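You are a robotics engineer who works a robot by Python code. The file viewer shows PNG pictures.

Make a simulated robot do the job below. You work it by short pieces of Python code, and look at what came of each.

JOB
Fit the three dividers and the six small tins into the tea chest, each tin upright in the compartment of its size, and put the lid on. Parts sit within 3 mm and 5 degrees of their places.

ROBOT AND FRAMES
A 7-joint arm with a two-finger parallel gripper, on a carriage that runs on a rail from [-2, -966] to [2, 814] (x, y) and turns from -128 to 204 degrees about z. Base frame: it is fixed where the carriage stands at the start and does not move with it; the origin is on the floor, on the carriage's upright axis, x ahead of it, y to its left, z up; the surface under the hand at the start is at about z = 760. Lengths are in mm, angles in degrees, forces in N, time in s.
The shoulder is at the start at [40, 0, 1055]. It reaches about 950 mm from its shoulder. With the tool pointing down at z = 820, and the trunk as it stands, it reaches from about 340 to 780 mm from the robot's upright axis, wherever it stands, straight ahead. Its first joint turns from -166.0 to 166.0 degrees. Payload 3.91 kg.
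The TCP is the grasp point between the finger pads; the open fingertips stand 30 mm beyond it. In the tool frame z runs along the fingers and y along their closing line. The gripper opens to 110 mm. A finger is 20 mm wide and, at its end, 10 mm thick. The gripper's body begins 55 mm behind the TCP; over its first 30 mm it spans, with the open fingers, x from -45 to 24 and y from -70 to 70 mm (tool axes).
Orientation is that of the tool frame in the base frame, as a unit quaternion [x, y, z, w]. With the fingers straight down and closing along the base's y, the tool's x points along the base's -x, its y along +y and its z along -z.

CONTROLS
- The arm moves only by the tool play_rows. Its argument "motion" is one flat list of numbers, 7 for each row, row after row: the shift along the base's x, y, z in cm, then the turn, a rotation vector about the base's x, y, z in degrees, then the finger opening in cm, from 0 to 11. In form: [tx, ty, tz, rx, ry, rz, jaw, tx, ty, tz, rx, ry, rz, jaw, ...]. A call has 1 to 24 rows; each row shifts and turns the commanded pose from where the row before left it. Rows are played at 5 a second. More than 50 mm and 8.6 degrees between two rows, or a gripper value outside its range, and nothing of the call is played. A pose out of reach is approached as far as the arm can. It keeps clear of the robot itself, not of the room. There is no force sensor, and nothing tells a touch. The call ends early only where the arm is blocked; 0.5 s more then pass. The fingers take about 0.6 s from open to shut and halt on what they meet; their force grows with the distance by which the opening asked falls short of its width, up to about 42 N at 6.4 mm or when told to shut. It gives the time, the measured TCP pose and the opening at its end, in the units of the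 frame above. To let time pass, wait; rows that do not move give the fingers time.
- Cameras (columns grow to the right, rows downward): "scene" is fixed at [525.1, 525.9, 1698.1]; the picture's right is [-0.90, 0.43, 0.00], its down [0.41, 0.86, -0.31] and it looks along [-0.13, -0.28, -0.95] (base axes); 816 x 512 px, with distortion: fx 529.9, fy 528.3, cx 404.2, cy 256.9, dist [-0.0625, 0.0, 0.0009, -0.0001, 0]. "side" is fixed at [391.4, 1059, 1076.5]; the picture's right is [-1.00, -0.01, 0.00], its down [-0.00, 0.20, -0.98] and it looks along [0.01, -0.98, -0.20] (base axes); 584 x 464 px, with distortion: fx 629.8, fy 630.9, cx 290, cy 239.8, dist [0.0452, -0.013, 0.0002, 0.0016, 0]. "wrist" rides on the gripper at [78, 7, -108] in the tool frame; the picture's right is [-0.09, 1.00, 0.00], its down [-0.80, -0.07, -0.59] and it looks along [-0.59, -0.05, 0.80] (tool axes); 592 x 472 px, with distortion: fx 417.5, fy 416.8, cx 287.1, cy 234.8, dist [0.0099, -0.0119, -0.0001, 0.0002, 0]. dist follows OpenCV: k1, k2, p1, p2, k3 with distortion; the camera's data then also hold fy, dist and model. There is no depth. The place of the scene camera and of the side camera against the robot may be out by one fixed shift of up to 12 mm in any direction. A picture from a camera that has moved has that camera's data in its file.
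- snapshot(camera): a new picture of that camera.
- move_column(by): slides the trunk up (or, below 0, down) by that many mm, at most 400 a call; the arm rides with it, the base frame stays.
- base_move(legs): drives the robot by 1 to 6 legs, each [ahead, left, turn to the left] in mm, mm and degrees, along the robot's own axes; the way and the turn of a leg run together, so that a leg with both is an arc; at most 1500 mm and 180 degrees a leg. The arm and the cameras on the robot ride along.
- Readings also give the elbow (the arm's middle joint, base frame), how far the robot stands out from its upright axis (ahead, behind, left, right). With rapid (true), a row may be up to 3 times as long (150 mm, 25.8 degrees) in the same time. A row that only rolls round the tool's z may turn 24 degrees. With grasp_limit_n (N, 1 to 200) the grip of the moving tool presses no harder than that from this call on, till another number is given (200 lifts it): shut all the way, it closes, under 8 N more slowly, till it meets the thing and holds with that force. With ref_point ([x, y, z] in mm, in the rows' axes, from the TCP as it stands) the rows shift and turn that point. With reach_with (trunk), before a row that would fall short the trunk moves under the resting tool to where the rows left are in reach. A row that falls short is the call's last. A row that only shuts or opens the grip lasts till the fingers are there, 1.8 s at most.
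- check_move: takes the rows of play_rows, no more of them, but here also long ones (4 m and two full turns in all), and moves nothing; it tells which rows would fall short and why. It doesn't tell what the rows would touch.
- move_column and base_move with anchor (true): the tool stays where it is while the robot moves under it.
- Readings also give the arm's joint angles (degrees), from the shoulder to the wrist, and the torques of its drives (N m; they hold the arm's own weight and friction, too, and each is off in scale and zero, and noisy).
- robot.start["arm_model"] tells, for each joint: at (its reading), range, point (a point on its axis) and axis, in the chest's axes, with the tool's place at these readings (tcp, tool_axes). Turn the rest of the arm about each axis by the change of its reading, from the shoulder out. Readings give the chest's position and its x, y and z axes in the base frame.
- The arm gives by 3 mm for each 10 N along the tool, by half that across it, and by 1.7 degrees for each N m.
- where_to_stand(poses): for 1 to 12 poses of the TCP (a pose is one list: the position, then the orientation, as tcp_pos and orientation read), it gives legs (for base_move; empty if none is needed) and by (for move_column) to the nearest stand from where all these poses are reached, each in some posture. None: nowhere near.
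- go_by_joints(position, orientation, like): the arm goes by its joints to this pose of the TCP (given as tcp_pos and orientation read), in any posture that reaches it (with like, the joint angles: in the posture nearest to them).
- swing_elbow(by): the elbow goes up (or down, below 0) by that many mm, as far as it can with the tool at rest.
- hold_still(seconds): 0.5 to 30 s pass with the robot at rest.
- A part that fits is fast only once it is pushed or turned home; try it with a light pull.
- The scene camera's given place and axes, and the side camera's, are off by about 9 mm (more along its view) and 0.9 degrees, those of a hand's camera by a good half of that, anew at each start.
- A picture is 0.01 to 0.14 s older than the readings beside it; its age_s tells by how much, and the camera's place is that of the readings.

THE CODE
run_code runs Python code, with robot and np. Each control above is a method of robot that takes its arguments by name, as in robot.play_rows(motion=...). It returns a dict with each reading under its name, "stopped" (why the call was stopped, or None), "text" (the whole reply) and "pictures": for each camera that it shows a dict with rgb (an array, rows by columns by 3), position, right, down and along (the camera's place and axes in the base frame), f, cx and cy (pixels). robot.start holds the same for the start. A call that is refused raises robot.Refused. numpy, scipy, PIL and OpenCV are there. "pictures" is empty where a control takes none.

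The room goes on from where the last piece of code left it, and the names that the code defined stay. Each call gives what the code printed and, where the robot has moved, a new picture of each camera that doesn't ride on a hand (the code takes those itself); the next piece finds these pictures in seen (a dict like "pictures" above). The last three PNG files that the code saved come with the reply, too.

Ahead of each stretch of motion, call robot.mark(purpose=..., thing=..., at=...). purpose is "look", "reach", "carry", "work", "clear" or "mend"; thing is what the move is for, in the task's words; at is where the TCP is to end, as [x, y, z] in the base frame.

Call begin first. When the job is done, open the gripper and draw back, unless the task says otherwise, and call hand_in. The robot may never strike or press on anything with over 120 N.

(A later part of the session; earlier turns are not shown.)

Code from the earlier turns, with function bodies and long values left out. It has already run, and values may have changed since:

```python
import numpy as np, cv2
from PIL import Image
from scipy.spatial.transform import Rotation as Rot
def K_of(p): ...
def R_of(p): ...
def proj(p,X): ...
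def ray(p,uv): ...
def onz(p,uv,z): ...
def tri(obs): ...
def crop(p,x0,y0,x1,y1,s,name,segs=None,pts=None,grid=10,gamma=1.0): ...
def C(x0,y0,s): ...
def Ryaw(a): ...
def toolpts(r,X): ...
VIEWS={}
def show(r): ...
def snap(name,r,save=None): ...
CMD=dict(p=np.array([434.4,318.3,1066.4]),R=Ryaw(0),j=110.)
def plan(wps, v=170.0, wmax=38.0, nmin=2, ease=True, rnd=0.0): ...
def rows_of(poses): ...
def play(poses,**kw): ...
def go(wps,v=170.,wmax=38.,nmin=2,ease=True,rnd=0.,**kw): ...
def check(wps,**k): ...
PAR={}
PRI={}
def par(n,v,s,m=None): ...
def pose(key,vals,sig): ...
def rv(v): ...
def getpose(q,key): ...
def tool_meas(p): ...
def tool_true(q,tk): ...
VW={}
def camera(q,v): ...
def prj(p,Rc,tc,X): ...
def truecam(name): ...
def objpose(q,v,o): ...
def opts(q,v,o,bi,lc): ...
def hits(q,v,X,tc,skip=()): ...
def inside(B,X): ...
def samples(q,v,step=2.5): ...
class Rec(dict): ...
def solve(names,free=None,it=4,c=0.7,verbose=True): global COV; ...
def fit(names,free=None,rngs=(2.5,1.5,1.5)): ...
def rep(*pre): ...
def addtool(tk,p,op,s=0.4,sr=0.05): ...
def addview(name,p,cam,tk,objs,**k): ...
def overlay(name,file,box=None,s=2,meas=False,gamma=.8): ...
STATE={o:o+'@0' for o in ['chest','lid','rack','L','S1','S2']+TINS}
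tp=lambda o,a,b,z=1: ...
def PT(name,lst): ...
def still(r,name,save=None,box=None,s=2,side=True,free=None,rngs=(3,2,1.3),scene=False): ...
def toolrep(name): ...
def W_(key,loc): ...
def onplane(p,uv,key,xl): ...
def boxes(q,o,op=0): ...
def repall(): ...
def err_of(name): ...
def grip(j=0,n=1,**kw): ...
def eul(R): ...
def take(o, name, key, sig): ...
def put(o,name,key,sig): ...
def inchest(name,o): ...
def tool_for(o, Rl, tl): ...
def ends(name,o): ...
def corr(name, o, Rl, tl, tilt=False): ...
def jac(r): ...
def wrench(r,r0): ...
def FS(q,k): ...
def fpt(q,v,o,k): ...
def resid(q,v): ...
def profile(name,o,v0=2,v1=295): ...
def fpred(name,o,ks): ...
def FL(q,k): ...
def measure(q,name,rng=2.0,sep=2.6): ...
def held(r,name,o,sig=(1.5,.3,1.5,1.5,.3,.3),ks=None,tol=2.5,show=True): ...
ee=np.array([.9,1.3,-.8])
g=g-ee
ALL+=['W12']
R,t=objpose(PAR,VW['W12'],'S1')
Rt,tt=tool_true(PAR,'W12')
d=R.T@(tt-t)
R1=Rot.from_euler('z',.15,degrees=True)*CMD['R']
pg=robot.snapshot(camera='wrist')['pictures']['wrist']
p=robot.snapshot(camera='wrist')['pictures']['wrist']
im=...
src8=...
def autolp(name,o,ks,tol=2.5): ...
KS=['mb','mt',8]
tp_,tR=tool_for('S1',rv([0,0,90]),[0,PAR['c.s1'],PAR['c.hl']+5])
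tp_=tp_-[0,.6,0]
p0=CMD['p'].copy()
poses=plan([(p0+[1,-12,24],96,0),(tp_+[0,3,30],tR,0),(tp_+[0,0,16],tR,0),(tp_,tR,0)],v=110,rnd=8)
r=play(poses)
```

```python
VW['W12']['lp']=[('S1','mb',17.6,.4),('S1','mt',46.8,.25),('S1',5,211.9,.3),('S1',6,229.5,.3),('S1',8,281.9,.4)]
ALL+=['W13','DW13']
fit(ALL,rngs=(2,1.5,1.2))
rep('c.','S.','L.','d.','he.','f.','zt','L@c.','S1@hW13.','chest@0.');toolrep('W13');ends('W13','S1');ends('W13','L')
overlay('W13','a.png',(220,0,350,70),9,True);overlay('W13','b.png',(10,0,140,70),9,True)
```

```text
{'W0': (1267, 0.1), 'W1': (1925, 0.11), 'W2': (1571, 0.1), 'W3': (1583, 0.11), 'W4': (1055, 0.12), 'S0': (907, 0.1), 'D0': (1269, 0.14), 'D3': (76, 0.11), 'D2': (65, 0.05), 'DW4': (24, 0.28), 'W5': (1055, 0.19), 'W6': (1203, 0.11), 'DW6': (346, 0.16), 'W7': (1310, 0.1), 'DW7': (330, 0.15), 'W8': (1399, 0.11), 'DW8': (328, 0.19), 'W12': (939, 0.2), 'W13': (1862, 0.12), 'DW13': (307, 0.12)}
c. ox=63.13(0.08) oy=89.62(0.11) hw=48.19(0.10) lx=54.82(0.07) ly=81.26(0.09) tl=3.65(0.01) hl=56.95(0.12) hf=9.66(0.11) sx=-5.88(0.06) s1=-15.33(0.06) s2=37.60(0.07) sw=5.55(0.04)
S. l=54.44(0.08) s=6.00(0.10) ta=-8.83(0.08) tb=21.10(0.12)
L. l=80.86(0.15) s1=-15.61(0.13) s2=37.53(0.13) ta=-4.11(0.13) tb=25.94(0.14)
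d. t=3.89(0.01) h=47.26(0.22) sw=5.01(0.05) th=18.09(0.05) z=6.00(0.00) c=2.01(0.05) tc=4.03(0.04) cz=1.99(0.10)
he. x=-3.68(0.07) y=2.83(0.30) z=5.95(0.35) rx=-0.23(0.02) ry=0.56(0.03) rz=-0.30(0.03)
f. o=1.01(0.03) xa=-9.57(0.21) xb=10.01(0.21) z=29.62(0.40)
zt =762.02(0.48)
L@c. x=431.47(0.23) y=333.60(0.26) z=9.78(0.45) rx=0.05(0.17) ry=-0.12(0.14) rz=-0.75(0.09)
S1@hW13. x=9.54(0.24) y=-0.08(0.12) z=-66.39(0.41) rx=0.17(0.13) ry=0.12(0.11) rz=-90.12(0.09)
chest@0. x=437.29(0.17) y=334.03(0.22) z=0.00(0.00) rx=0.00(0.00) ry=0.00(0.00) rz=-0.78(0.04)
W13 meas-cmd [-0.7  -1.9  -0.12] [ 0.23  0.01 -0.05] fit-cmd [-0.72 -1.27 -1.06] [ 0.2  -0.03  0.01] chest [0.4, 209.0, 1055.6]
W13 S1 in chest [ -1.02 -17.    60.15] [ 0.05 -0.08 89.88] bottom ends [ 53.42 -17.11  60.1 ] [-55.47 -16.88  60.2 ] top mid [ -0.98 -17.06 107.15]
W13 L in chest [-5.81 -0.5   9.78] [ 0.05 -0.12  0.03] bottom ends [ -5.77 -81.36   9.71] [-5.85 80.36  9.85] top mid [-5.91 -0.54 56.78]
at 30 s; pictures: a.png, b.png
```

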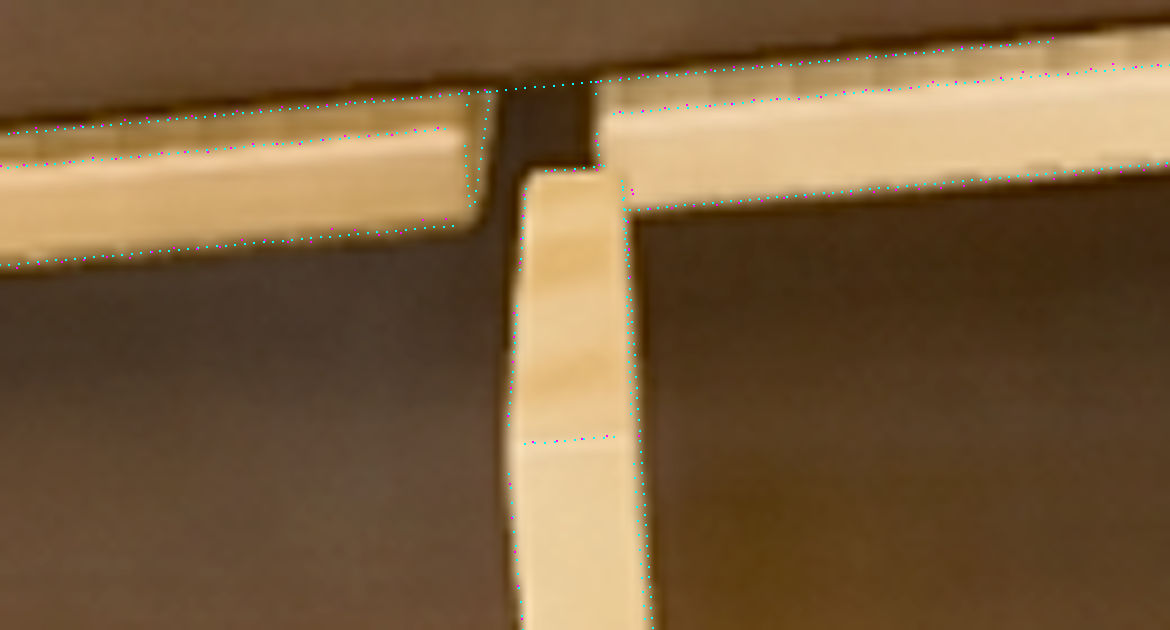

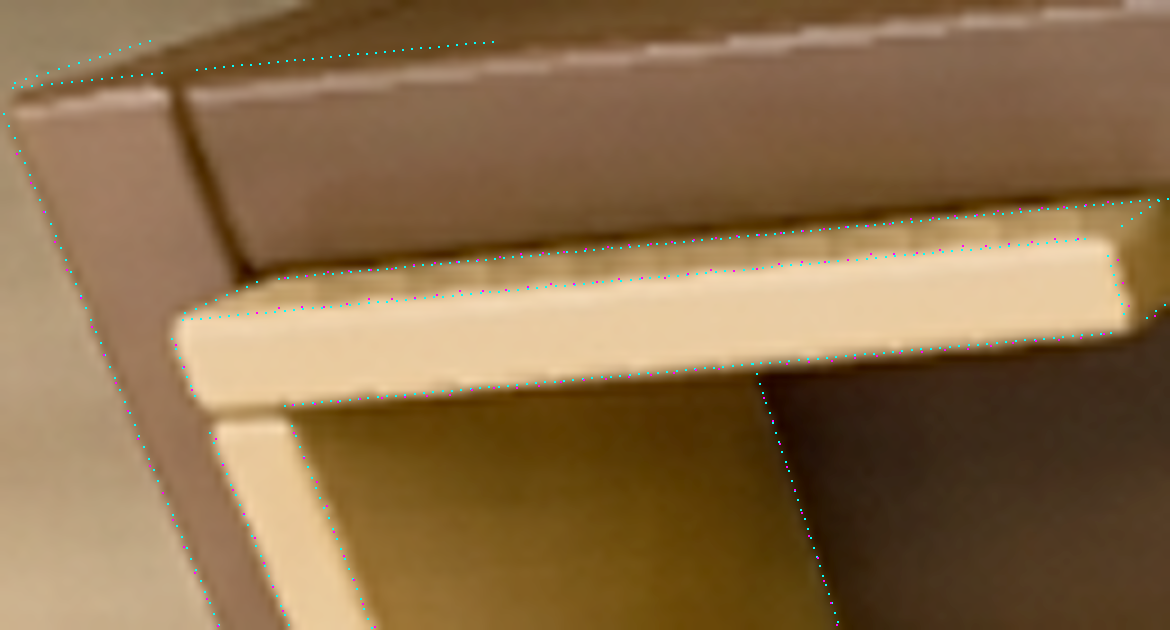

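```python
RS=rv([0,0,90])
p_,R_=corr('W13','S1',RS,[0,-15.45,PAR['c.hl']+2]);print(p_-CMD['p'])
r=play([(p_,R_,0)])
held(r,'W14','S1',sig=(.2,.1,.2,.1,.1,.1),ks=KS);overlay('W14','a.png',(220,0,350,70),9,True)
```

```text
[ 1.04  1.55 -1.2 ]
t 30.3 tcp [446.8, 317.9, 887.5] err [-0.39 -1.53 -0.94] rot err [ 0.23  0.09 -0.13] open 3.2 q [21.7, 33.7, 44.0, 122.4, -38.2, 38.3, -130.4] tq [0.24, -16.57, 3.55, -4.35, -0.04, -0.1, -0.12]
{'W14': (1777, 0.12)}
{'W14': (1847, 0.11)}
W14 meas-cmd [-0.63 -1.42 -0.72] [ 0.19  0.01 -0.24] fit-cmd [-1.02 -1.28  0.17] [ 0.21 -0.05 -0.13] chest [0.5, 209.0, 1055.6]
S1@hW14. x=9.57(0.09) y=-0.07(0.07) z=-66.31(0.17) rx=0.20(0.08) ry=0.14(0.07) rz=-90.12(0.06)
W14 S1 in chest [ -0.31 -15.44  60.26] [ 0.06 -0.07 89.85] bottom ends [ 54.13 -15.58  60.2 ] [-54.76 -15.3   60.32] top mid [ -0.26 -15.5  107.26]
lp [('mb', 18.6, -0.3), ('mt', 48.3, 0.1), (8, 282.6, -0.7)]
at 30 s; pictures: scene, side, a.png
```

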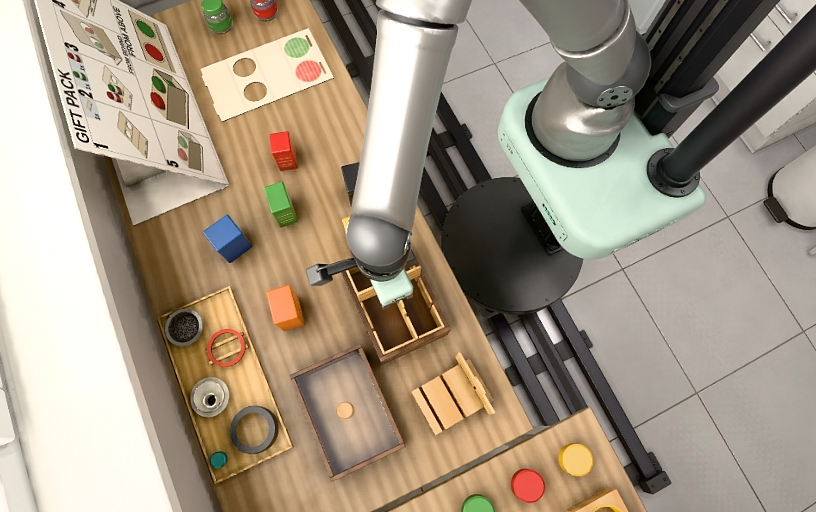

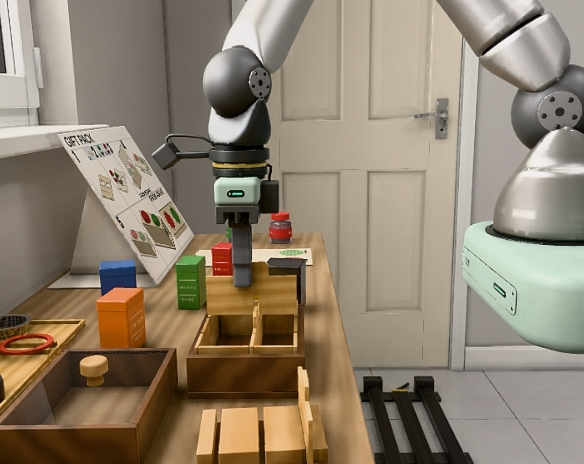

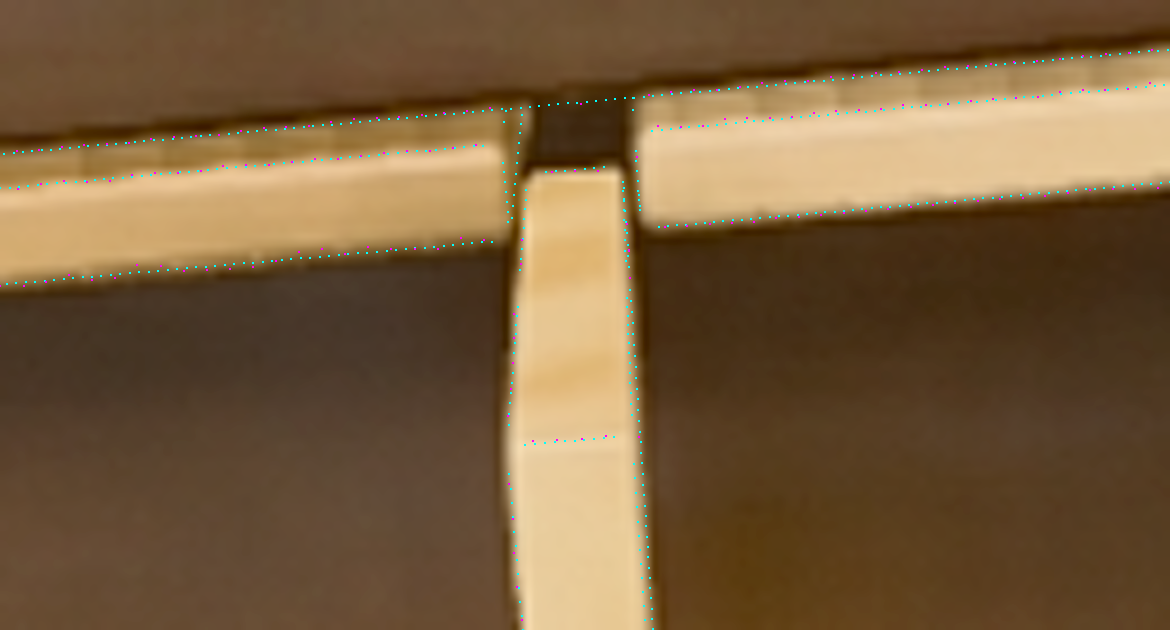

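```python
SG=(.3,.1,.3,.3,.1,.1)
def lower(prev,o,y,zs,names,lim=1.6,x=0):
    for z,n in zip(zs,names):
        p_,R_=corr(prev,o,RS,[x,y,z]);print('step',p_-CMD['p'])
        d=CMD['p'][2]-p_[2]
        if d<14:
            p0=CMD['p'].copy();r=play([(np.r_[p_[:2],p0[2]-d*.4],R_,0),(p_,R_,0)])
        else: r=go([(p_,R_,0)],v=40)
        held(r,n,o,sig=SG,ks=KS);prev=n
        Rl,tl=inchest(n,o)
        if tl[2]>z+lim: print('held back at',n);return n,False
    return n,True
n,ok=lower('W14','S1',-15.4,[51.5,44.5,PAR['c.hf']-.3],['W15','W16','W17'])
overlay(n,'a.png');overlay('D'+n,'b.png',(180,260,320,380),7)
```

```text
step [ 0.31  0.06 -8.76]
t 31.2 tcp [448.5, 319.0, 878.2] err [ 0.99 -0.49 -1.48] rot err [ 0.11 -0.03  0.07] open 3.2 q [20.6, 34.7, 42.8, 122.5, -39.6, 37.3, -129.5] tq [-1.13, -17.05, 3.93, -4.12, -0.05, -0.1, -0.11]
{'W15': (1861, 0.17)}
{'W15': (1899, 0.16)}
W15 meas-cmd [-0.52 -1.49 -1.28] [0.19 0.08 0.06] fit-cmd [-0.48 -0.94 -0.28] [ 0.12 -0.05  0.14] chest [0.5, 208.9, 1055.6]
S1@hW15. x=9.60(0.15) y=-0.02(0.06) z=-66.14(0.21) rx=0.29(0.15) ry=0.16(0.06) rz=-90.17(0.06)
W15 S1 in chest [  0.49 -15.25  51.22] [ 0.15  0.03 90.22] bottom ends [ 54.94 -15.04  51.07] [-53.95 -15.46  51.37] top mid [  0.62 -15.23  98.22]
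lp [('mb', 18.5, -0.1), ('mt', 48.3, 0.0), (8, 282.6, -0.4)]
step [-0.5  -0.18 -6.72]
t 31.8 tcp [447.3, 319.1, 874.9] err [ 0.29 -0.21  1.94] rot err [-0.   -0.37  0.17] open 3.2 q [20.0, 35.0, 42.1, 122.7, -40.5, 36.5, -128.8] tq [-0.51, -14.71, 2.29, -3.9, -0.19, -0.37, -0.09]
{'W16': (1882, 0.17)}
{'W16': (1941, 0.16)}
W16 meas-cmd [-0.45 -1.53  1.86] [ 0.18 -0.28  0.21] fit-cmd [-0.51 -0.88  2.28] [ 0.1  -0.3   0.27] chest [-0.1, 208.9, 1055.8]
S1@hW16. x=9.59(0.15) y=-0.03(0.07) z=-66.02(0.20) rx=0.31(0.15) ry=0.18(0.07) rz=-90.18(0.06)
W16 S1 in chest [  0.28 -15.36  47.15] [-0.08  0.07 90.12] bottom ends [ 54.72 -15.24  47.22] [-54.17 -15.48  47.07] top mid [  0.21 -15.3   94.15]
lp [('mb', 18.4, 0.0), ('mt', 48.3, 0.0), (8, 282.5, -0.1)]
held back at W16
at 32 s; pictures: scene, side, a.png, b.png
```

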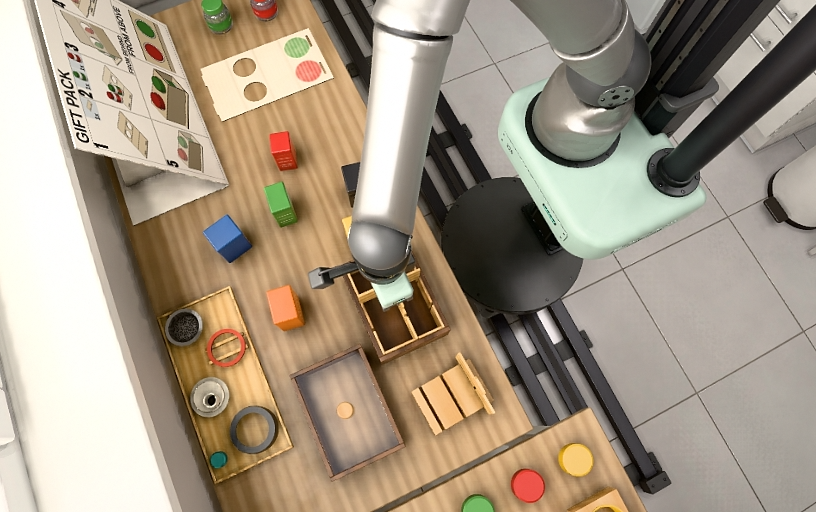

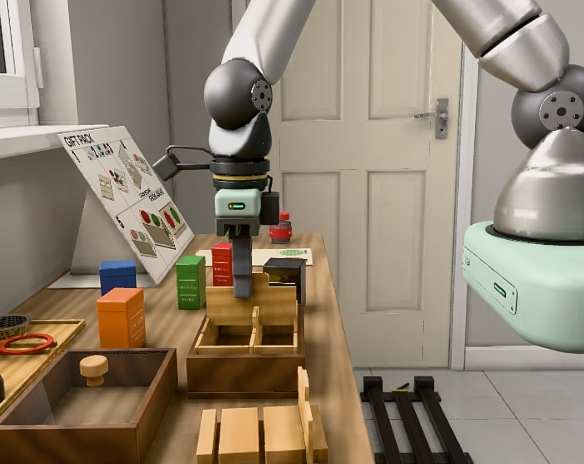

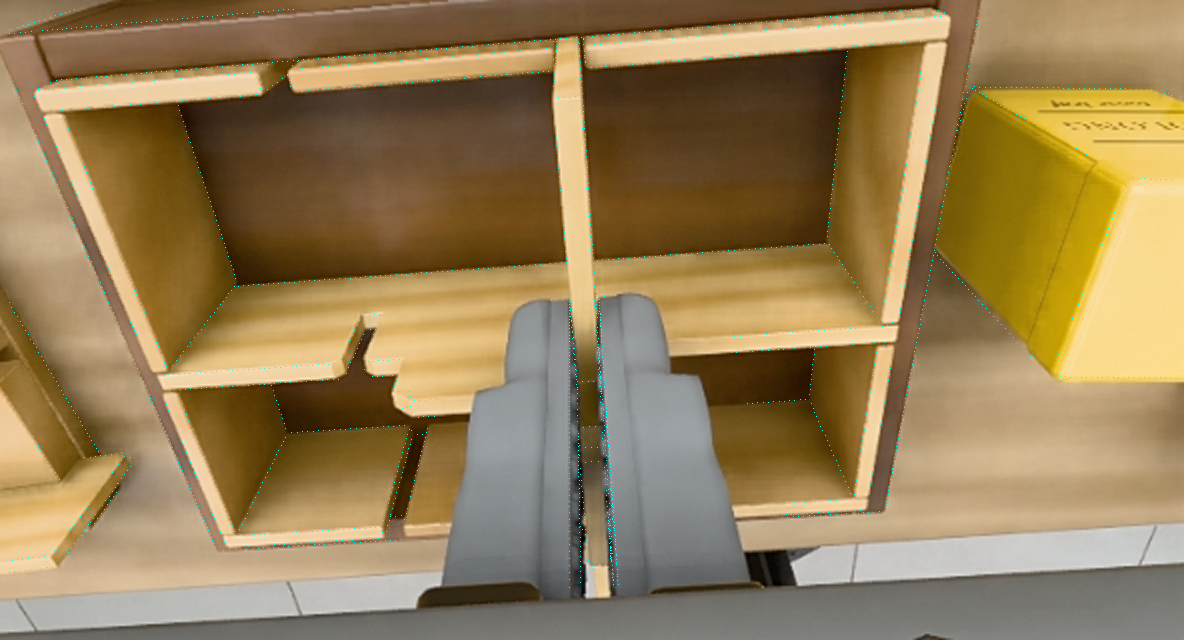

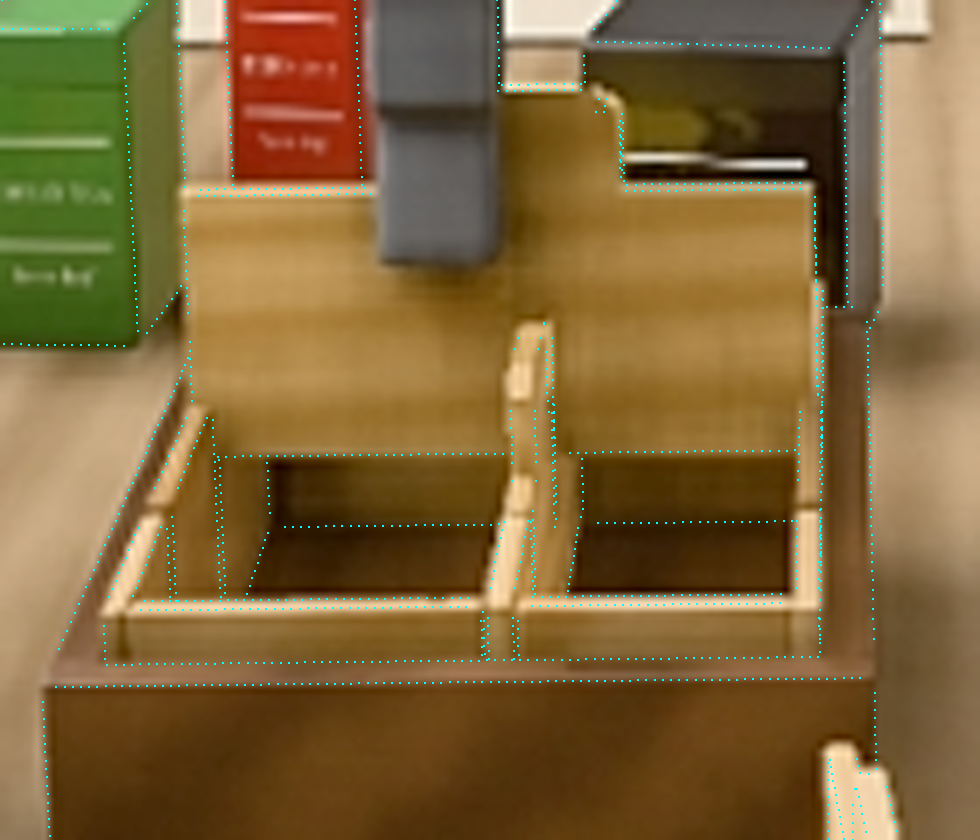

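```python
print(wrench(VIEWS['W16']['r'],VIEWS['W15']['r']),wrench(VIEWS['W15']['r'],VIEWS['W14']['r']))
im=np.vstack([cv2.resize(VW[n]['p']['rgb'][0:55,235:335],None,fx=10,fy=10,interpolation=cv2.INTER_CUBIC) for n in('W15','W16')]);Image.fromarray((255*(im/255.)**.7).astype(np.uint8)).save('a.png')
for n in('DW15','DW16'): VW[n]['nofit']=[a for a in STATE if a not in('S1','chest')]
for n in('W15','W16'):
    fit([n,'D'+n],free=['n'+n+'.','S1@h'+n+'.'],rngs=(1.5,1.2));ends(n,'S1')
```

```text
[-3.11  0.8   7.75 -0.2  -0.25  0.02] [ 1.   -2.3  -0.16  0.52  0.25  0.02]
{'W15': (1886, 0.15), 'DW15': (296, 0.12)}
W15 S1 in chest [  0.58 -15.25  51.07] [ 0.04  0.03 90.22] bottom ends [ 55.02 -15.04  51.03] [-53.87 -15.46  51.11] top mid [  0.61 -15.22  98.07]
{'W16': (1944, 0.15), 'DW16': (289, 0.16)}
W16 S1 in chest [  0.36 -15.35  46.87] [-0.22  0.07 90.12] bottom ends [ 54.8  -15.23  47.08] [-54.08 -15.46  46.65] top mid [  0.18 -15.29  93.87]
at 32 s; pictures: a.png
```

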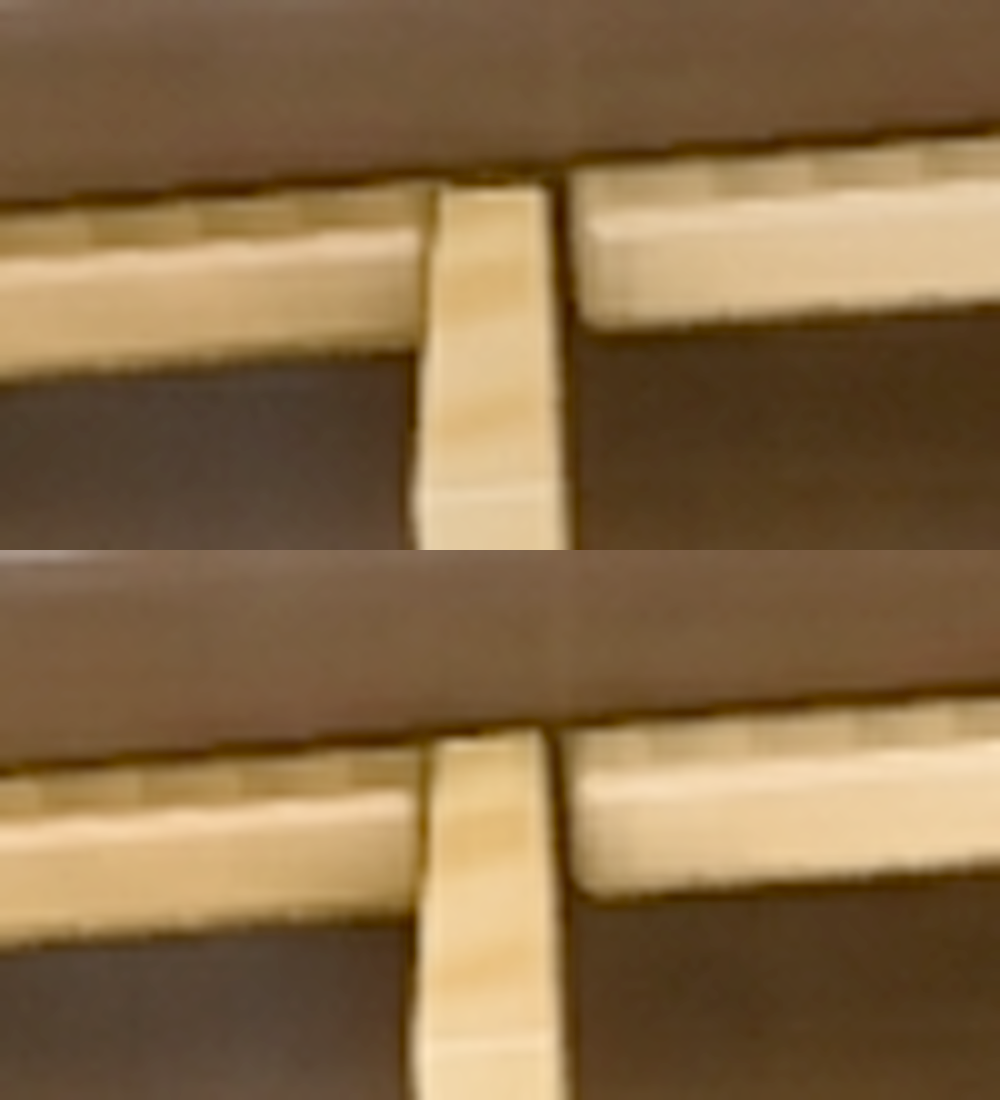

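```python
p0=CMD['p'].copy();R_=CMD['R']
robot.mark(purpose='mend',thing='first short divider',at=[float(p0[0]-.6),float(p0[1]),float(p0[2]-1)])
r=play([(p0+[-.6,0,2.4],R_,0),(p0+[-.7,0,1.6],R_,0),(p0+[-.6,0,-1],R_,0)])
held(r,'W17','S1',sig=SG,ks=KS);print(wrench(r,VIEWS['W15']['r']))
if inchest('W17','S1')[1][2]<45.3:
    robot.mark(purpose='carry',thing='first short divider',at=[float(p0[0]-.6),float(p0[1]),float(p0[2]-35)])
    n,ok=lower('W17','S1',-15.4,[PAR['c.hf']-.3],['W18'])
    print(wrench(VIEWS[n]['r'],VIEWS['W15']['r']));overlay(n,'a.png');overlay('D'+n,'b.png',(180,260,320,380),7)
```

```text
t 32.7 tcp [447.1, 318.2, 870.4] err [ 0.69 -1.11 -1.56] rot err [0.   0.09 0.29] open 3.2 q [19.8, 35.4, 41.8, 122.8, -40.6, 36.4, -128.6] tq [-0.88, -17.32, 3.68, -3.91, -0.02, -0.13, -0.1]
{'W17': (1909, 0.17)}
{'W17': (1959, 0.15)}
W17 meas-cmd [-0.98 -1.35 -1.64] [0.03 0.1  0.3 ] fit-cmd [-0.79 -0.81 -0.31] [ 0.12 -0.06  0.31] chest [0.4, 209.0, 1055.6]
S1@hW17. x=9.54(0.15) y=-0.05(0.06) z=-66.10(0.22) rx=0.24(0.15) ry=0.19(0.07) rz=-90.18(0.06)
W17 S1 in chest [ -0.84 -15.29  43.51] [ 0.09  0.07 90.17] bottom ends [ 53.61 -15.13  43.42] [-55.28 -15.45  43.6 ] top mid [ -0.76 -15.23  90.51]
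lp [('mb', 18.4, -0.1), ('mt', 48.3, 0.1), (8, 282.6, -0.3)]
[ 1.07  1.07 -0.59 -0.26  0.21  0.01]
step [  0.84  -0.15 -34.14]
t 34.5 tcp [447.5, 317.7, 836.9] err [ 0.26 -1.46 -0.92] rot err [ 0.12 -0.03 -0.  ] open 3.2 q [16.3, 39.1, 37.2, 122.7, -45.1, 32.5, -124.8] tq [-0.71, -17.67, 3.92, -4.2, 0.05, 0.11, -0.1]
{'W18': (1749, 0.21)}
{'W18': (1820, 0.19)}
W18 meas-cmd [ 0.21 -1.33  1.01] [ 0.23  0.02 -0.04] fit-cmd [-0.8  -1.31 -0.07] [ 0.18 -0.09  0.05] chest [0.4, 209.0, 1055.6]
S1@hW18. x=9.51(0.21) y=-0.04(0.07) z=-65.94(0.19) rx=0.26(0.20) ry=0.16(0.07) rz=-90.11(0.06)
W18 S1 in chest [  0.06 -15.8    9.77] [ 0.09 -0.02 89.81] bottom ends [ 54.5  -15.98   9.69] [-54.39 -15.61   9.85] top mid [  0.13 -15.81  56.77]
lp [('mt', 48.3, 0.0), (8, 282.5, 0.0)]
[ 0.24  0.99 -2.46 -0.13 -0.22  0.01]
at 34 s; pictures: scene, side, a.png, b.png
```

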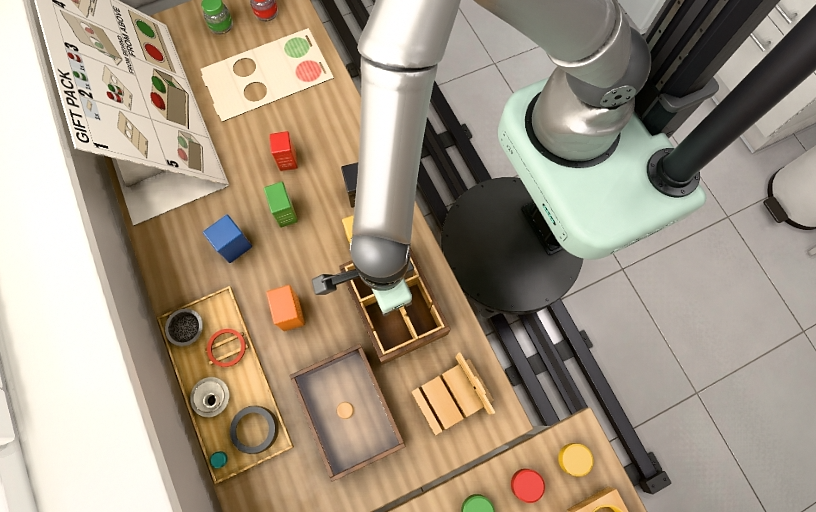

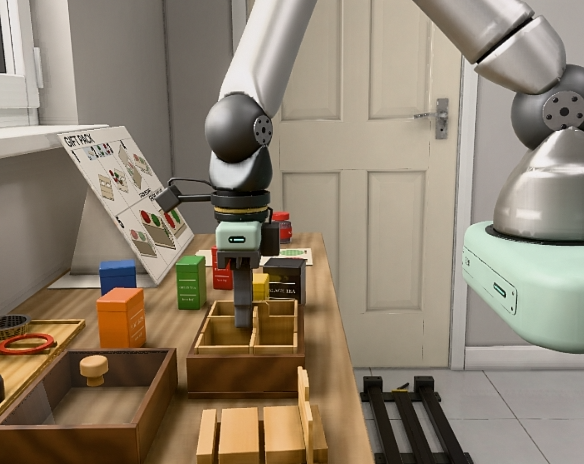

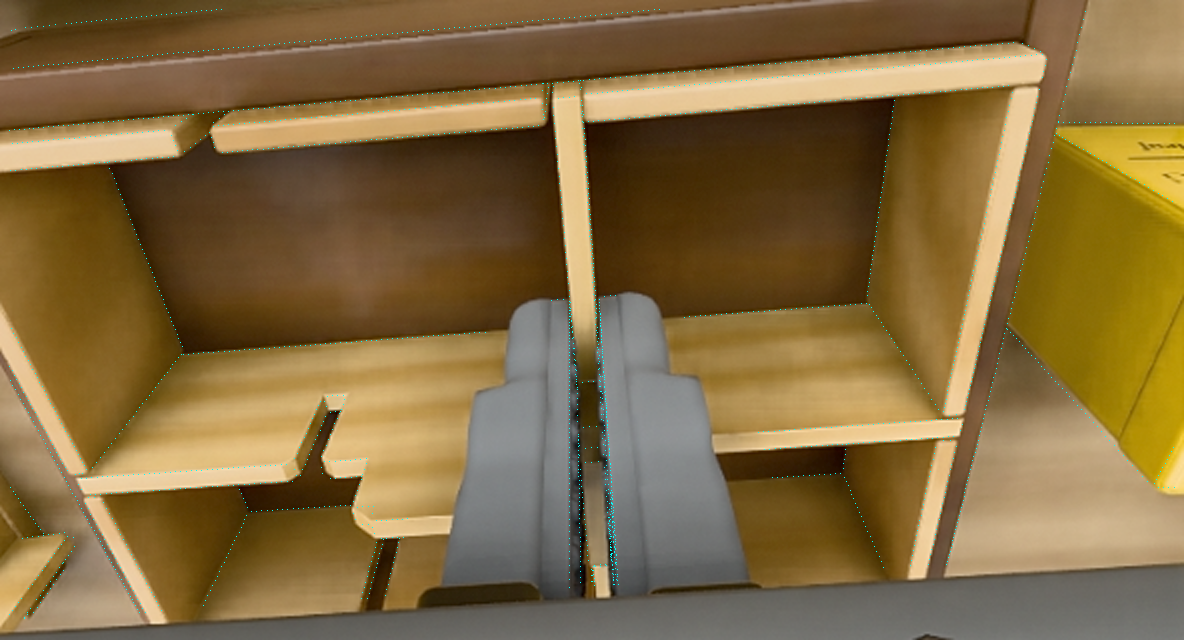

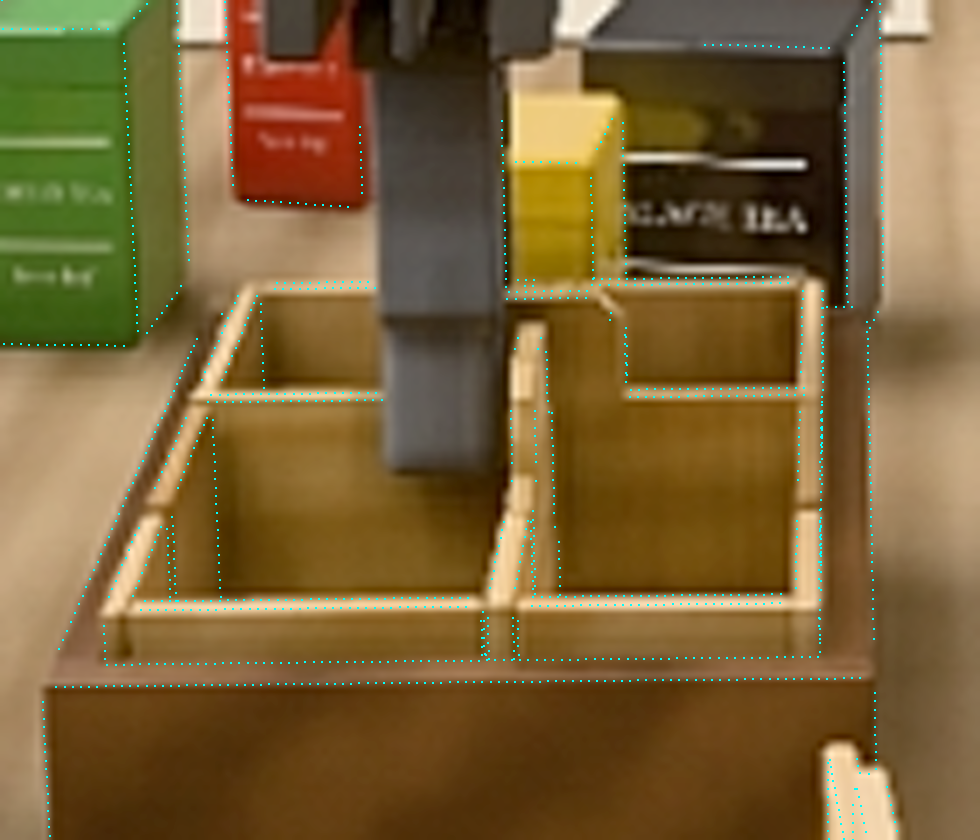

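```python
robot.mark(purpose='clear',thing='first short divider',at=[447,319,885])
p0=CMD['p'].copy();R_=CMD['R']
r=grip(15)
put('S1','W18','S1@c',[.6,.6,.6,.3,.6,.3])
g=W_('S2@0',[0,-8.5,PAR['d.h']-12+30]);g=g-[.4,.9,-.1];print(g)
robot.mark(purpose='reach',thing='second short divider',at=[float(x) for x in g])
if r['opening']>8:
    poses=plan([(p0+[0,0,48],R_,18),(g+[3,-12,52],93.7,18),(g+[0,0,36],93.7,18),(g,93.7,18)],v=140,wmax=40,rnd=10)
    print(np.array([np.r_[p[0],eul(p[1].as_matrix()@np.diag([-1,1,-1]))[2]] for p in poses]))
    r=play(poses)
    still(r,'W19','a.png')
    R,t=objpose(PAR,VW['W19'],'S2');Rt,tt=tool_true(PAR,'W19');print('tcp in divider',R.T@(tt-t),eul(R.T@Rt@np.diag([-1.,1,-1])))
    print(fpred('W19','S2',['mb','mt',4,5,6,7,8]),profile('W19','S2'))
```

```text
t 35.0 tcp [447.6, 317.6, 836.9] err [ 0.36 -1.56 -0.92] rot err [ 0.12 -0.03 -0.  ] open 15.2 q [16.3, 39.2, 37.2, 122.7, -45.1, 32.5, -124.8] tq [-0.67, -18.54, 3.82, -3.67, 0.06, -0.05, -0.11]
[377.56 509.27 834.61]
[[447.24 319.16 844.64 179.09]
 [447.24 319.16 864.47 179.09]
 [445.86 322.87 885.24 177.48]
 [439.96 338.6  885.91 169.77]
 [433.94 354.69 885.98 162.05]
 [427.92 370.78 886.05 154.34]
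 [421.89 386.87 886.12 146.63]
 [415.87 402.96 886.19 138.91]
 [409.84 419.05 886.26 131.2 ]
 [403.82 435.14 886.33 123.48]
 [397.8  451.24 886.4  115.77]
 [391.77 467.33 886.47 108.06]
 [385.75 483.42 886.54 100.34]
 [380.09 499.49 882.74  93.7 ]
 [377.56 509.27 860.14  93.7 ]
 [377.56 509.27 840.87  93.7 ]
 [377.56 509.27 834.61  93.7 ]]
t 38.9 tcp [377.1, 509.0, 834.7] err [-0.46 -0.27  0.09] rot err [-0.16 -0.01 -0.05] open 17.7 q [-25.8, 37.4, 19.2, 116.9, -23.9, 29.5, -31.3] tq [-1.23, -19.49, 1.5, -5.02, -0.06, -0.11, -0.09]
{'W19': (635, 0.18)}
W19 meas-cmd [-0.8   0.11 -0.67] [-0.05 -0.04 -0.02] fit-cmd [-0.79 -0.23  0.32] [-0.01 -0.1  -0.01] chest [0.4, 208.9, 1055.6]
tcp in divider [-1.26 -9.55 65.69] [np.float64(0.03738116688871085), np.float64(0.00013704280715288574), np.float64(89.9943334620668)]
{'mb': 19.0, 'mt': 50.1, 4: 191.6, 5: 214.5, 6: 232.3, 7: 283.1, 8: 283.6} [(20.0, -22), (21.8, 7), (34.0, 10), (40.5, -10), (43.7, 16), (48.1, -13), (50.2, 47), (214.7, -7), (232.4, 32), (284.4, 20)]
at 39 s; pictures: scene, side, a.png
```

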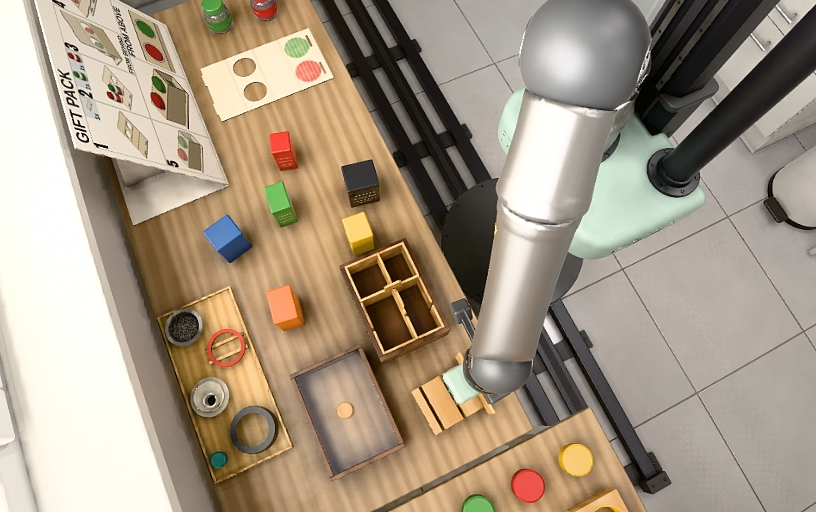

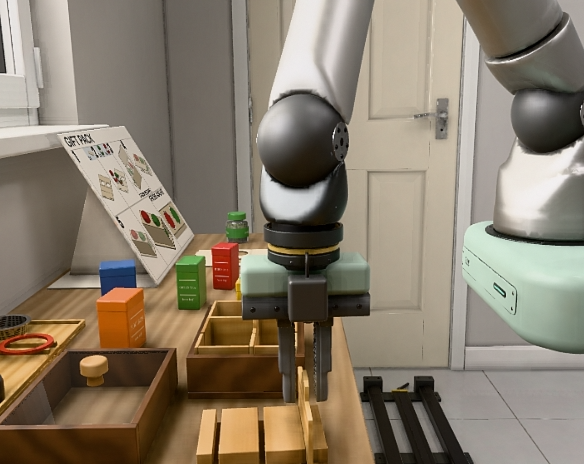

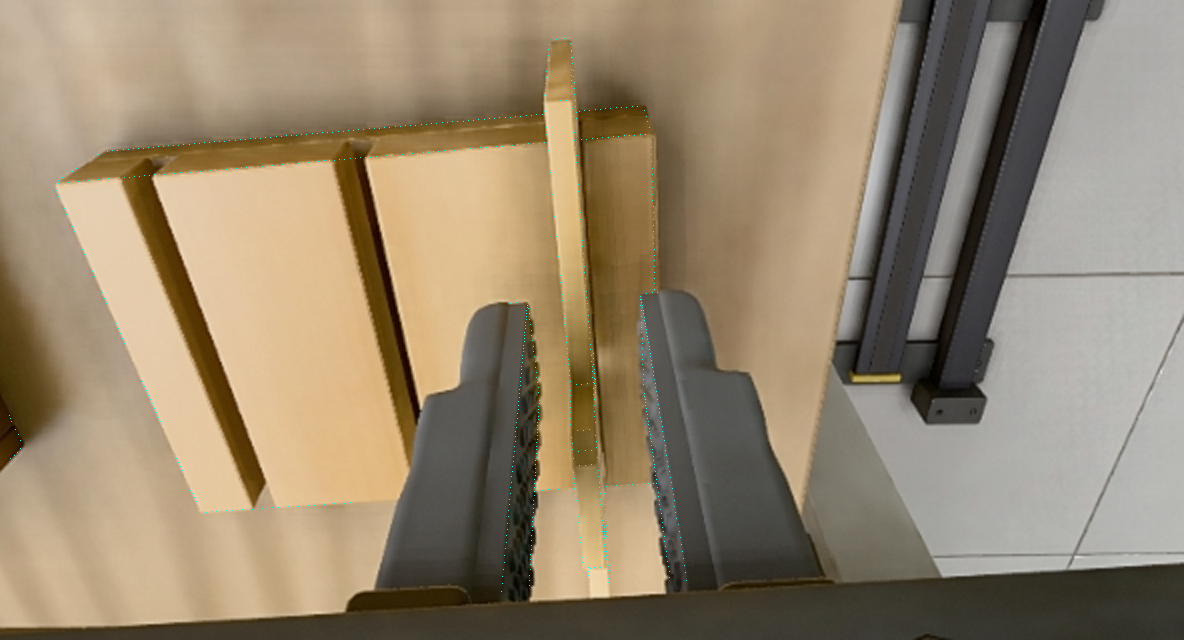

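```python
R,t=objpose(PAR,VW['W19'],'S2');Rt,tt=tool_true(PAR,'W19');d=R.T@(tt-t)
p0=CMD['p']+R@[-d[0],.4,0];R1=CMD['R']
r=play([(p0,R1,10),(p0,R1,0),(p0,R1,0)])
pose('S2@h',[9.5,-.05,-66,.2,.15,-90.1],[.7,.3,.7,.4,.3,.3]);STATE['S2']='S2@h'
tp_,tR=tool_for('S2',RS,[-.35,37.45,PAR['c.hl']+4]);print(tp_)
robot.mark(purpose='carry',thing='second short divider',at=[float(tp_[0]),float(tp_[1]),float(tp_[2]-51)])
r=play([(p0+[0,0,z],R1,0) for z in(2,7,16,30,46,58)])
held(r,'W20','S2',sig=(.7,.3,.7,.4,.3,.3),ks=KS);overlay('W20','b.png')
if len(VW['W20']['lp'])>=2 and abs(PAR[STATE['S2']+'.z']+66)<1.5:
    tp_,tR=tool_for('S2',RS,[-.35,37.45,PAR['c.hl']+4]);tp_=tp_-[-.7,-1.1,-.8]
    p0=CMD['p'].copy()
    poses=plan([(p0+[3,-8,22],97,0),(tp_+[0,2,26],tR,0),(tp_+[0,0,14],tR,0),(tp_,tR,0)],v=110,rnd=8)
    print(np.array([np.r_[p[0],eul(p[1].as_matrix()@np.diag([-1,1,-1]))[2]] for p in poses]))
    r=play(poses)
    held(r,'W21','S2',sig=SG,ks=KS);overlay('W21','a.png');overlay('DW21','b.png',(180,240,320,380),7)
```

```text
t 39.5 tcp [379.6, 509.6, 833.9] err [ 0.81 -0.15 -0.71] rot err [-0.16 -0.01 -0.05] open 3.3 q [-25.7, 37.5, 19.2, 116.6, -23.9, 29.7, -31.4] tq [-1.36, -19.2, 2.21, -4.29, 0.03, 0.0, -0.14]
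[446.72 371.15 889.  ]
t 41.1 tcp [378.5, 508.5, 892.6] err [-0.29 -1.25 -0.01] rot err [-0.16 -0.01 -0.05] open 3.3 q [-22.2, 30.7, 23.4, 116.3, -19.9, 36.8, -34.9] tq [-0.49, -18.67, 2.16, -5.19, 0.08, 0.06, -0.17]
{'W20': (433, 0.17)}
{'W20': (509, 0.15)}
W20 meas-cmd [-0.37 -0.34 -0.35] [-0.03 -0.03  0.05] fit-cmd [ 0.18 -0.4  -0.99] [ 0.08 -0.14  0.06] chest [0.5, 208.9, 1055.6]
S2@hW20. x=9.93(0.13) y=-0.11(0.13) z=-65.29(0.32) rx=0.28(0.13) ry=0.11(0.13) rz=-90.15(0.09)
W20 S2 in chest [-61.23 184.52  64.32] [ 0.35 -0.03  4.39] bottom ends [-57.06 130.24  63.99] [-65.39 238.81  64.66] top mid [-61.23 184.23 111.32]
lp [('mb', 20.2, -0.3), ('mt', 50.4, 0.0), (8, 285.0, -0.5)]
[[379.44 508.02 897.38  94.42]
 [381.45 502.82 910.6   96.5 ]
 [386.54 492.59 914.64 102.92]
 [392.28 481.49 914.69 110.09]
 [398.02 470.39 914.73 117.26]
 [403.76 459.29 914.77 124.43]
 [409.51 448.19 914.82 131.6 ]
 [415.25 437.09 914.86 138.77]
 [420.99 425.99 914.9  145.94]
 [426.74 414.89 914.95 153.11]
 [432.48 403.79 914.99 160.28]
 [438.22 392.69 915.03 167.45]
 [443.96 381.59 915.08 174.62]
 [447.75 373.18 908.2  179.37]
 [447.76 372.24 893.83 179.37]
 [447.76 372.24 889.1  179.37]]
t 44.5 tcp [447.6, 372.8, 888.1] err [-0.16  0.56 -1.  ] rot err [-0.1   0.16  0.06] open 3.3 q [12.9, 35.0, 42.3, 119.1, -37.1, 39.6, -125.4] tq [-1.02, -18.12, 3.92, -4.81, -0.02, -0.09, -0.16]
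{'W21': (1749, 0.19)}
{'W21': (1816, 0.19)}
W21 meas-cmd [-0.62 -0.85  0.51] [0.09 0.34 0.1 ] fit-cmd [-0.85 -0.33  0.27] [0.02 0.11 0.05] chest [0.5, 209.0, 1055.6]
S2@hW21. x=9.84(0.12) y=-0.09(0.06) z=-65.14(0.22) rx=0.26(0.15) ry=0.12(0.06) rz=-90.16(0.06)
W21 S2 in chest [-0.55 38.21 62.19] [ 0.1  -0.   90.04] bottom ends [53.9  38.25 62.1 ] [-54.99  38.17  62.29] top mid [ -0.47  38.21 109.19]
lp [('mb', 19.7, 0.0), (8, 284.8, -0.1)]
at 45 s; pictures: scene, side, a.png, b.png
```

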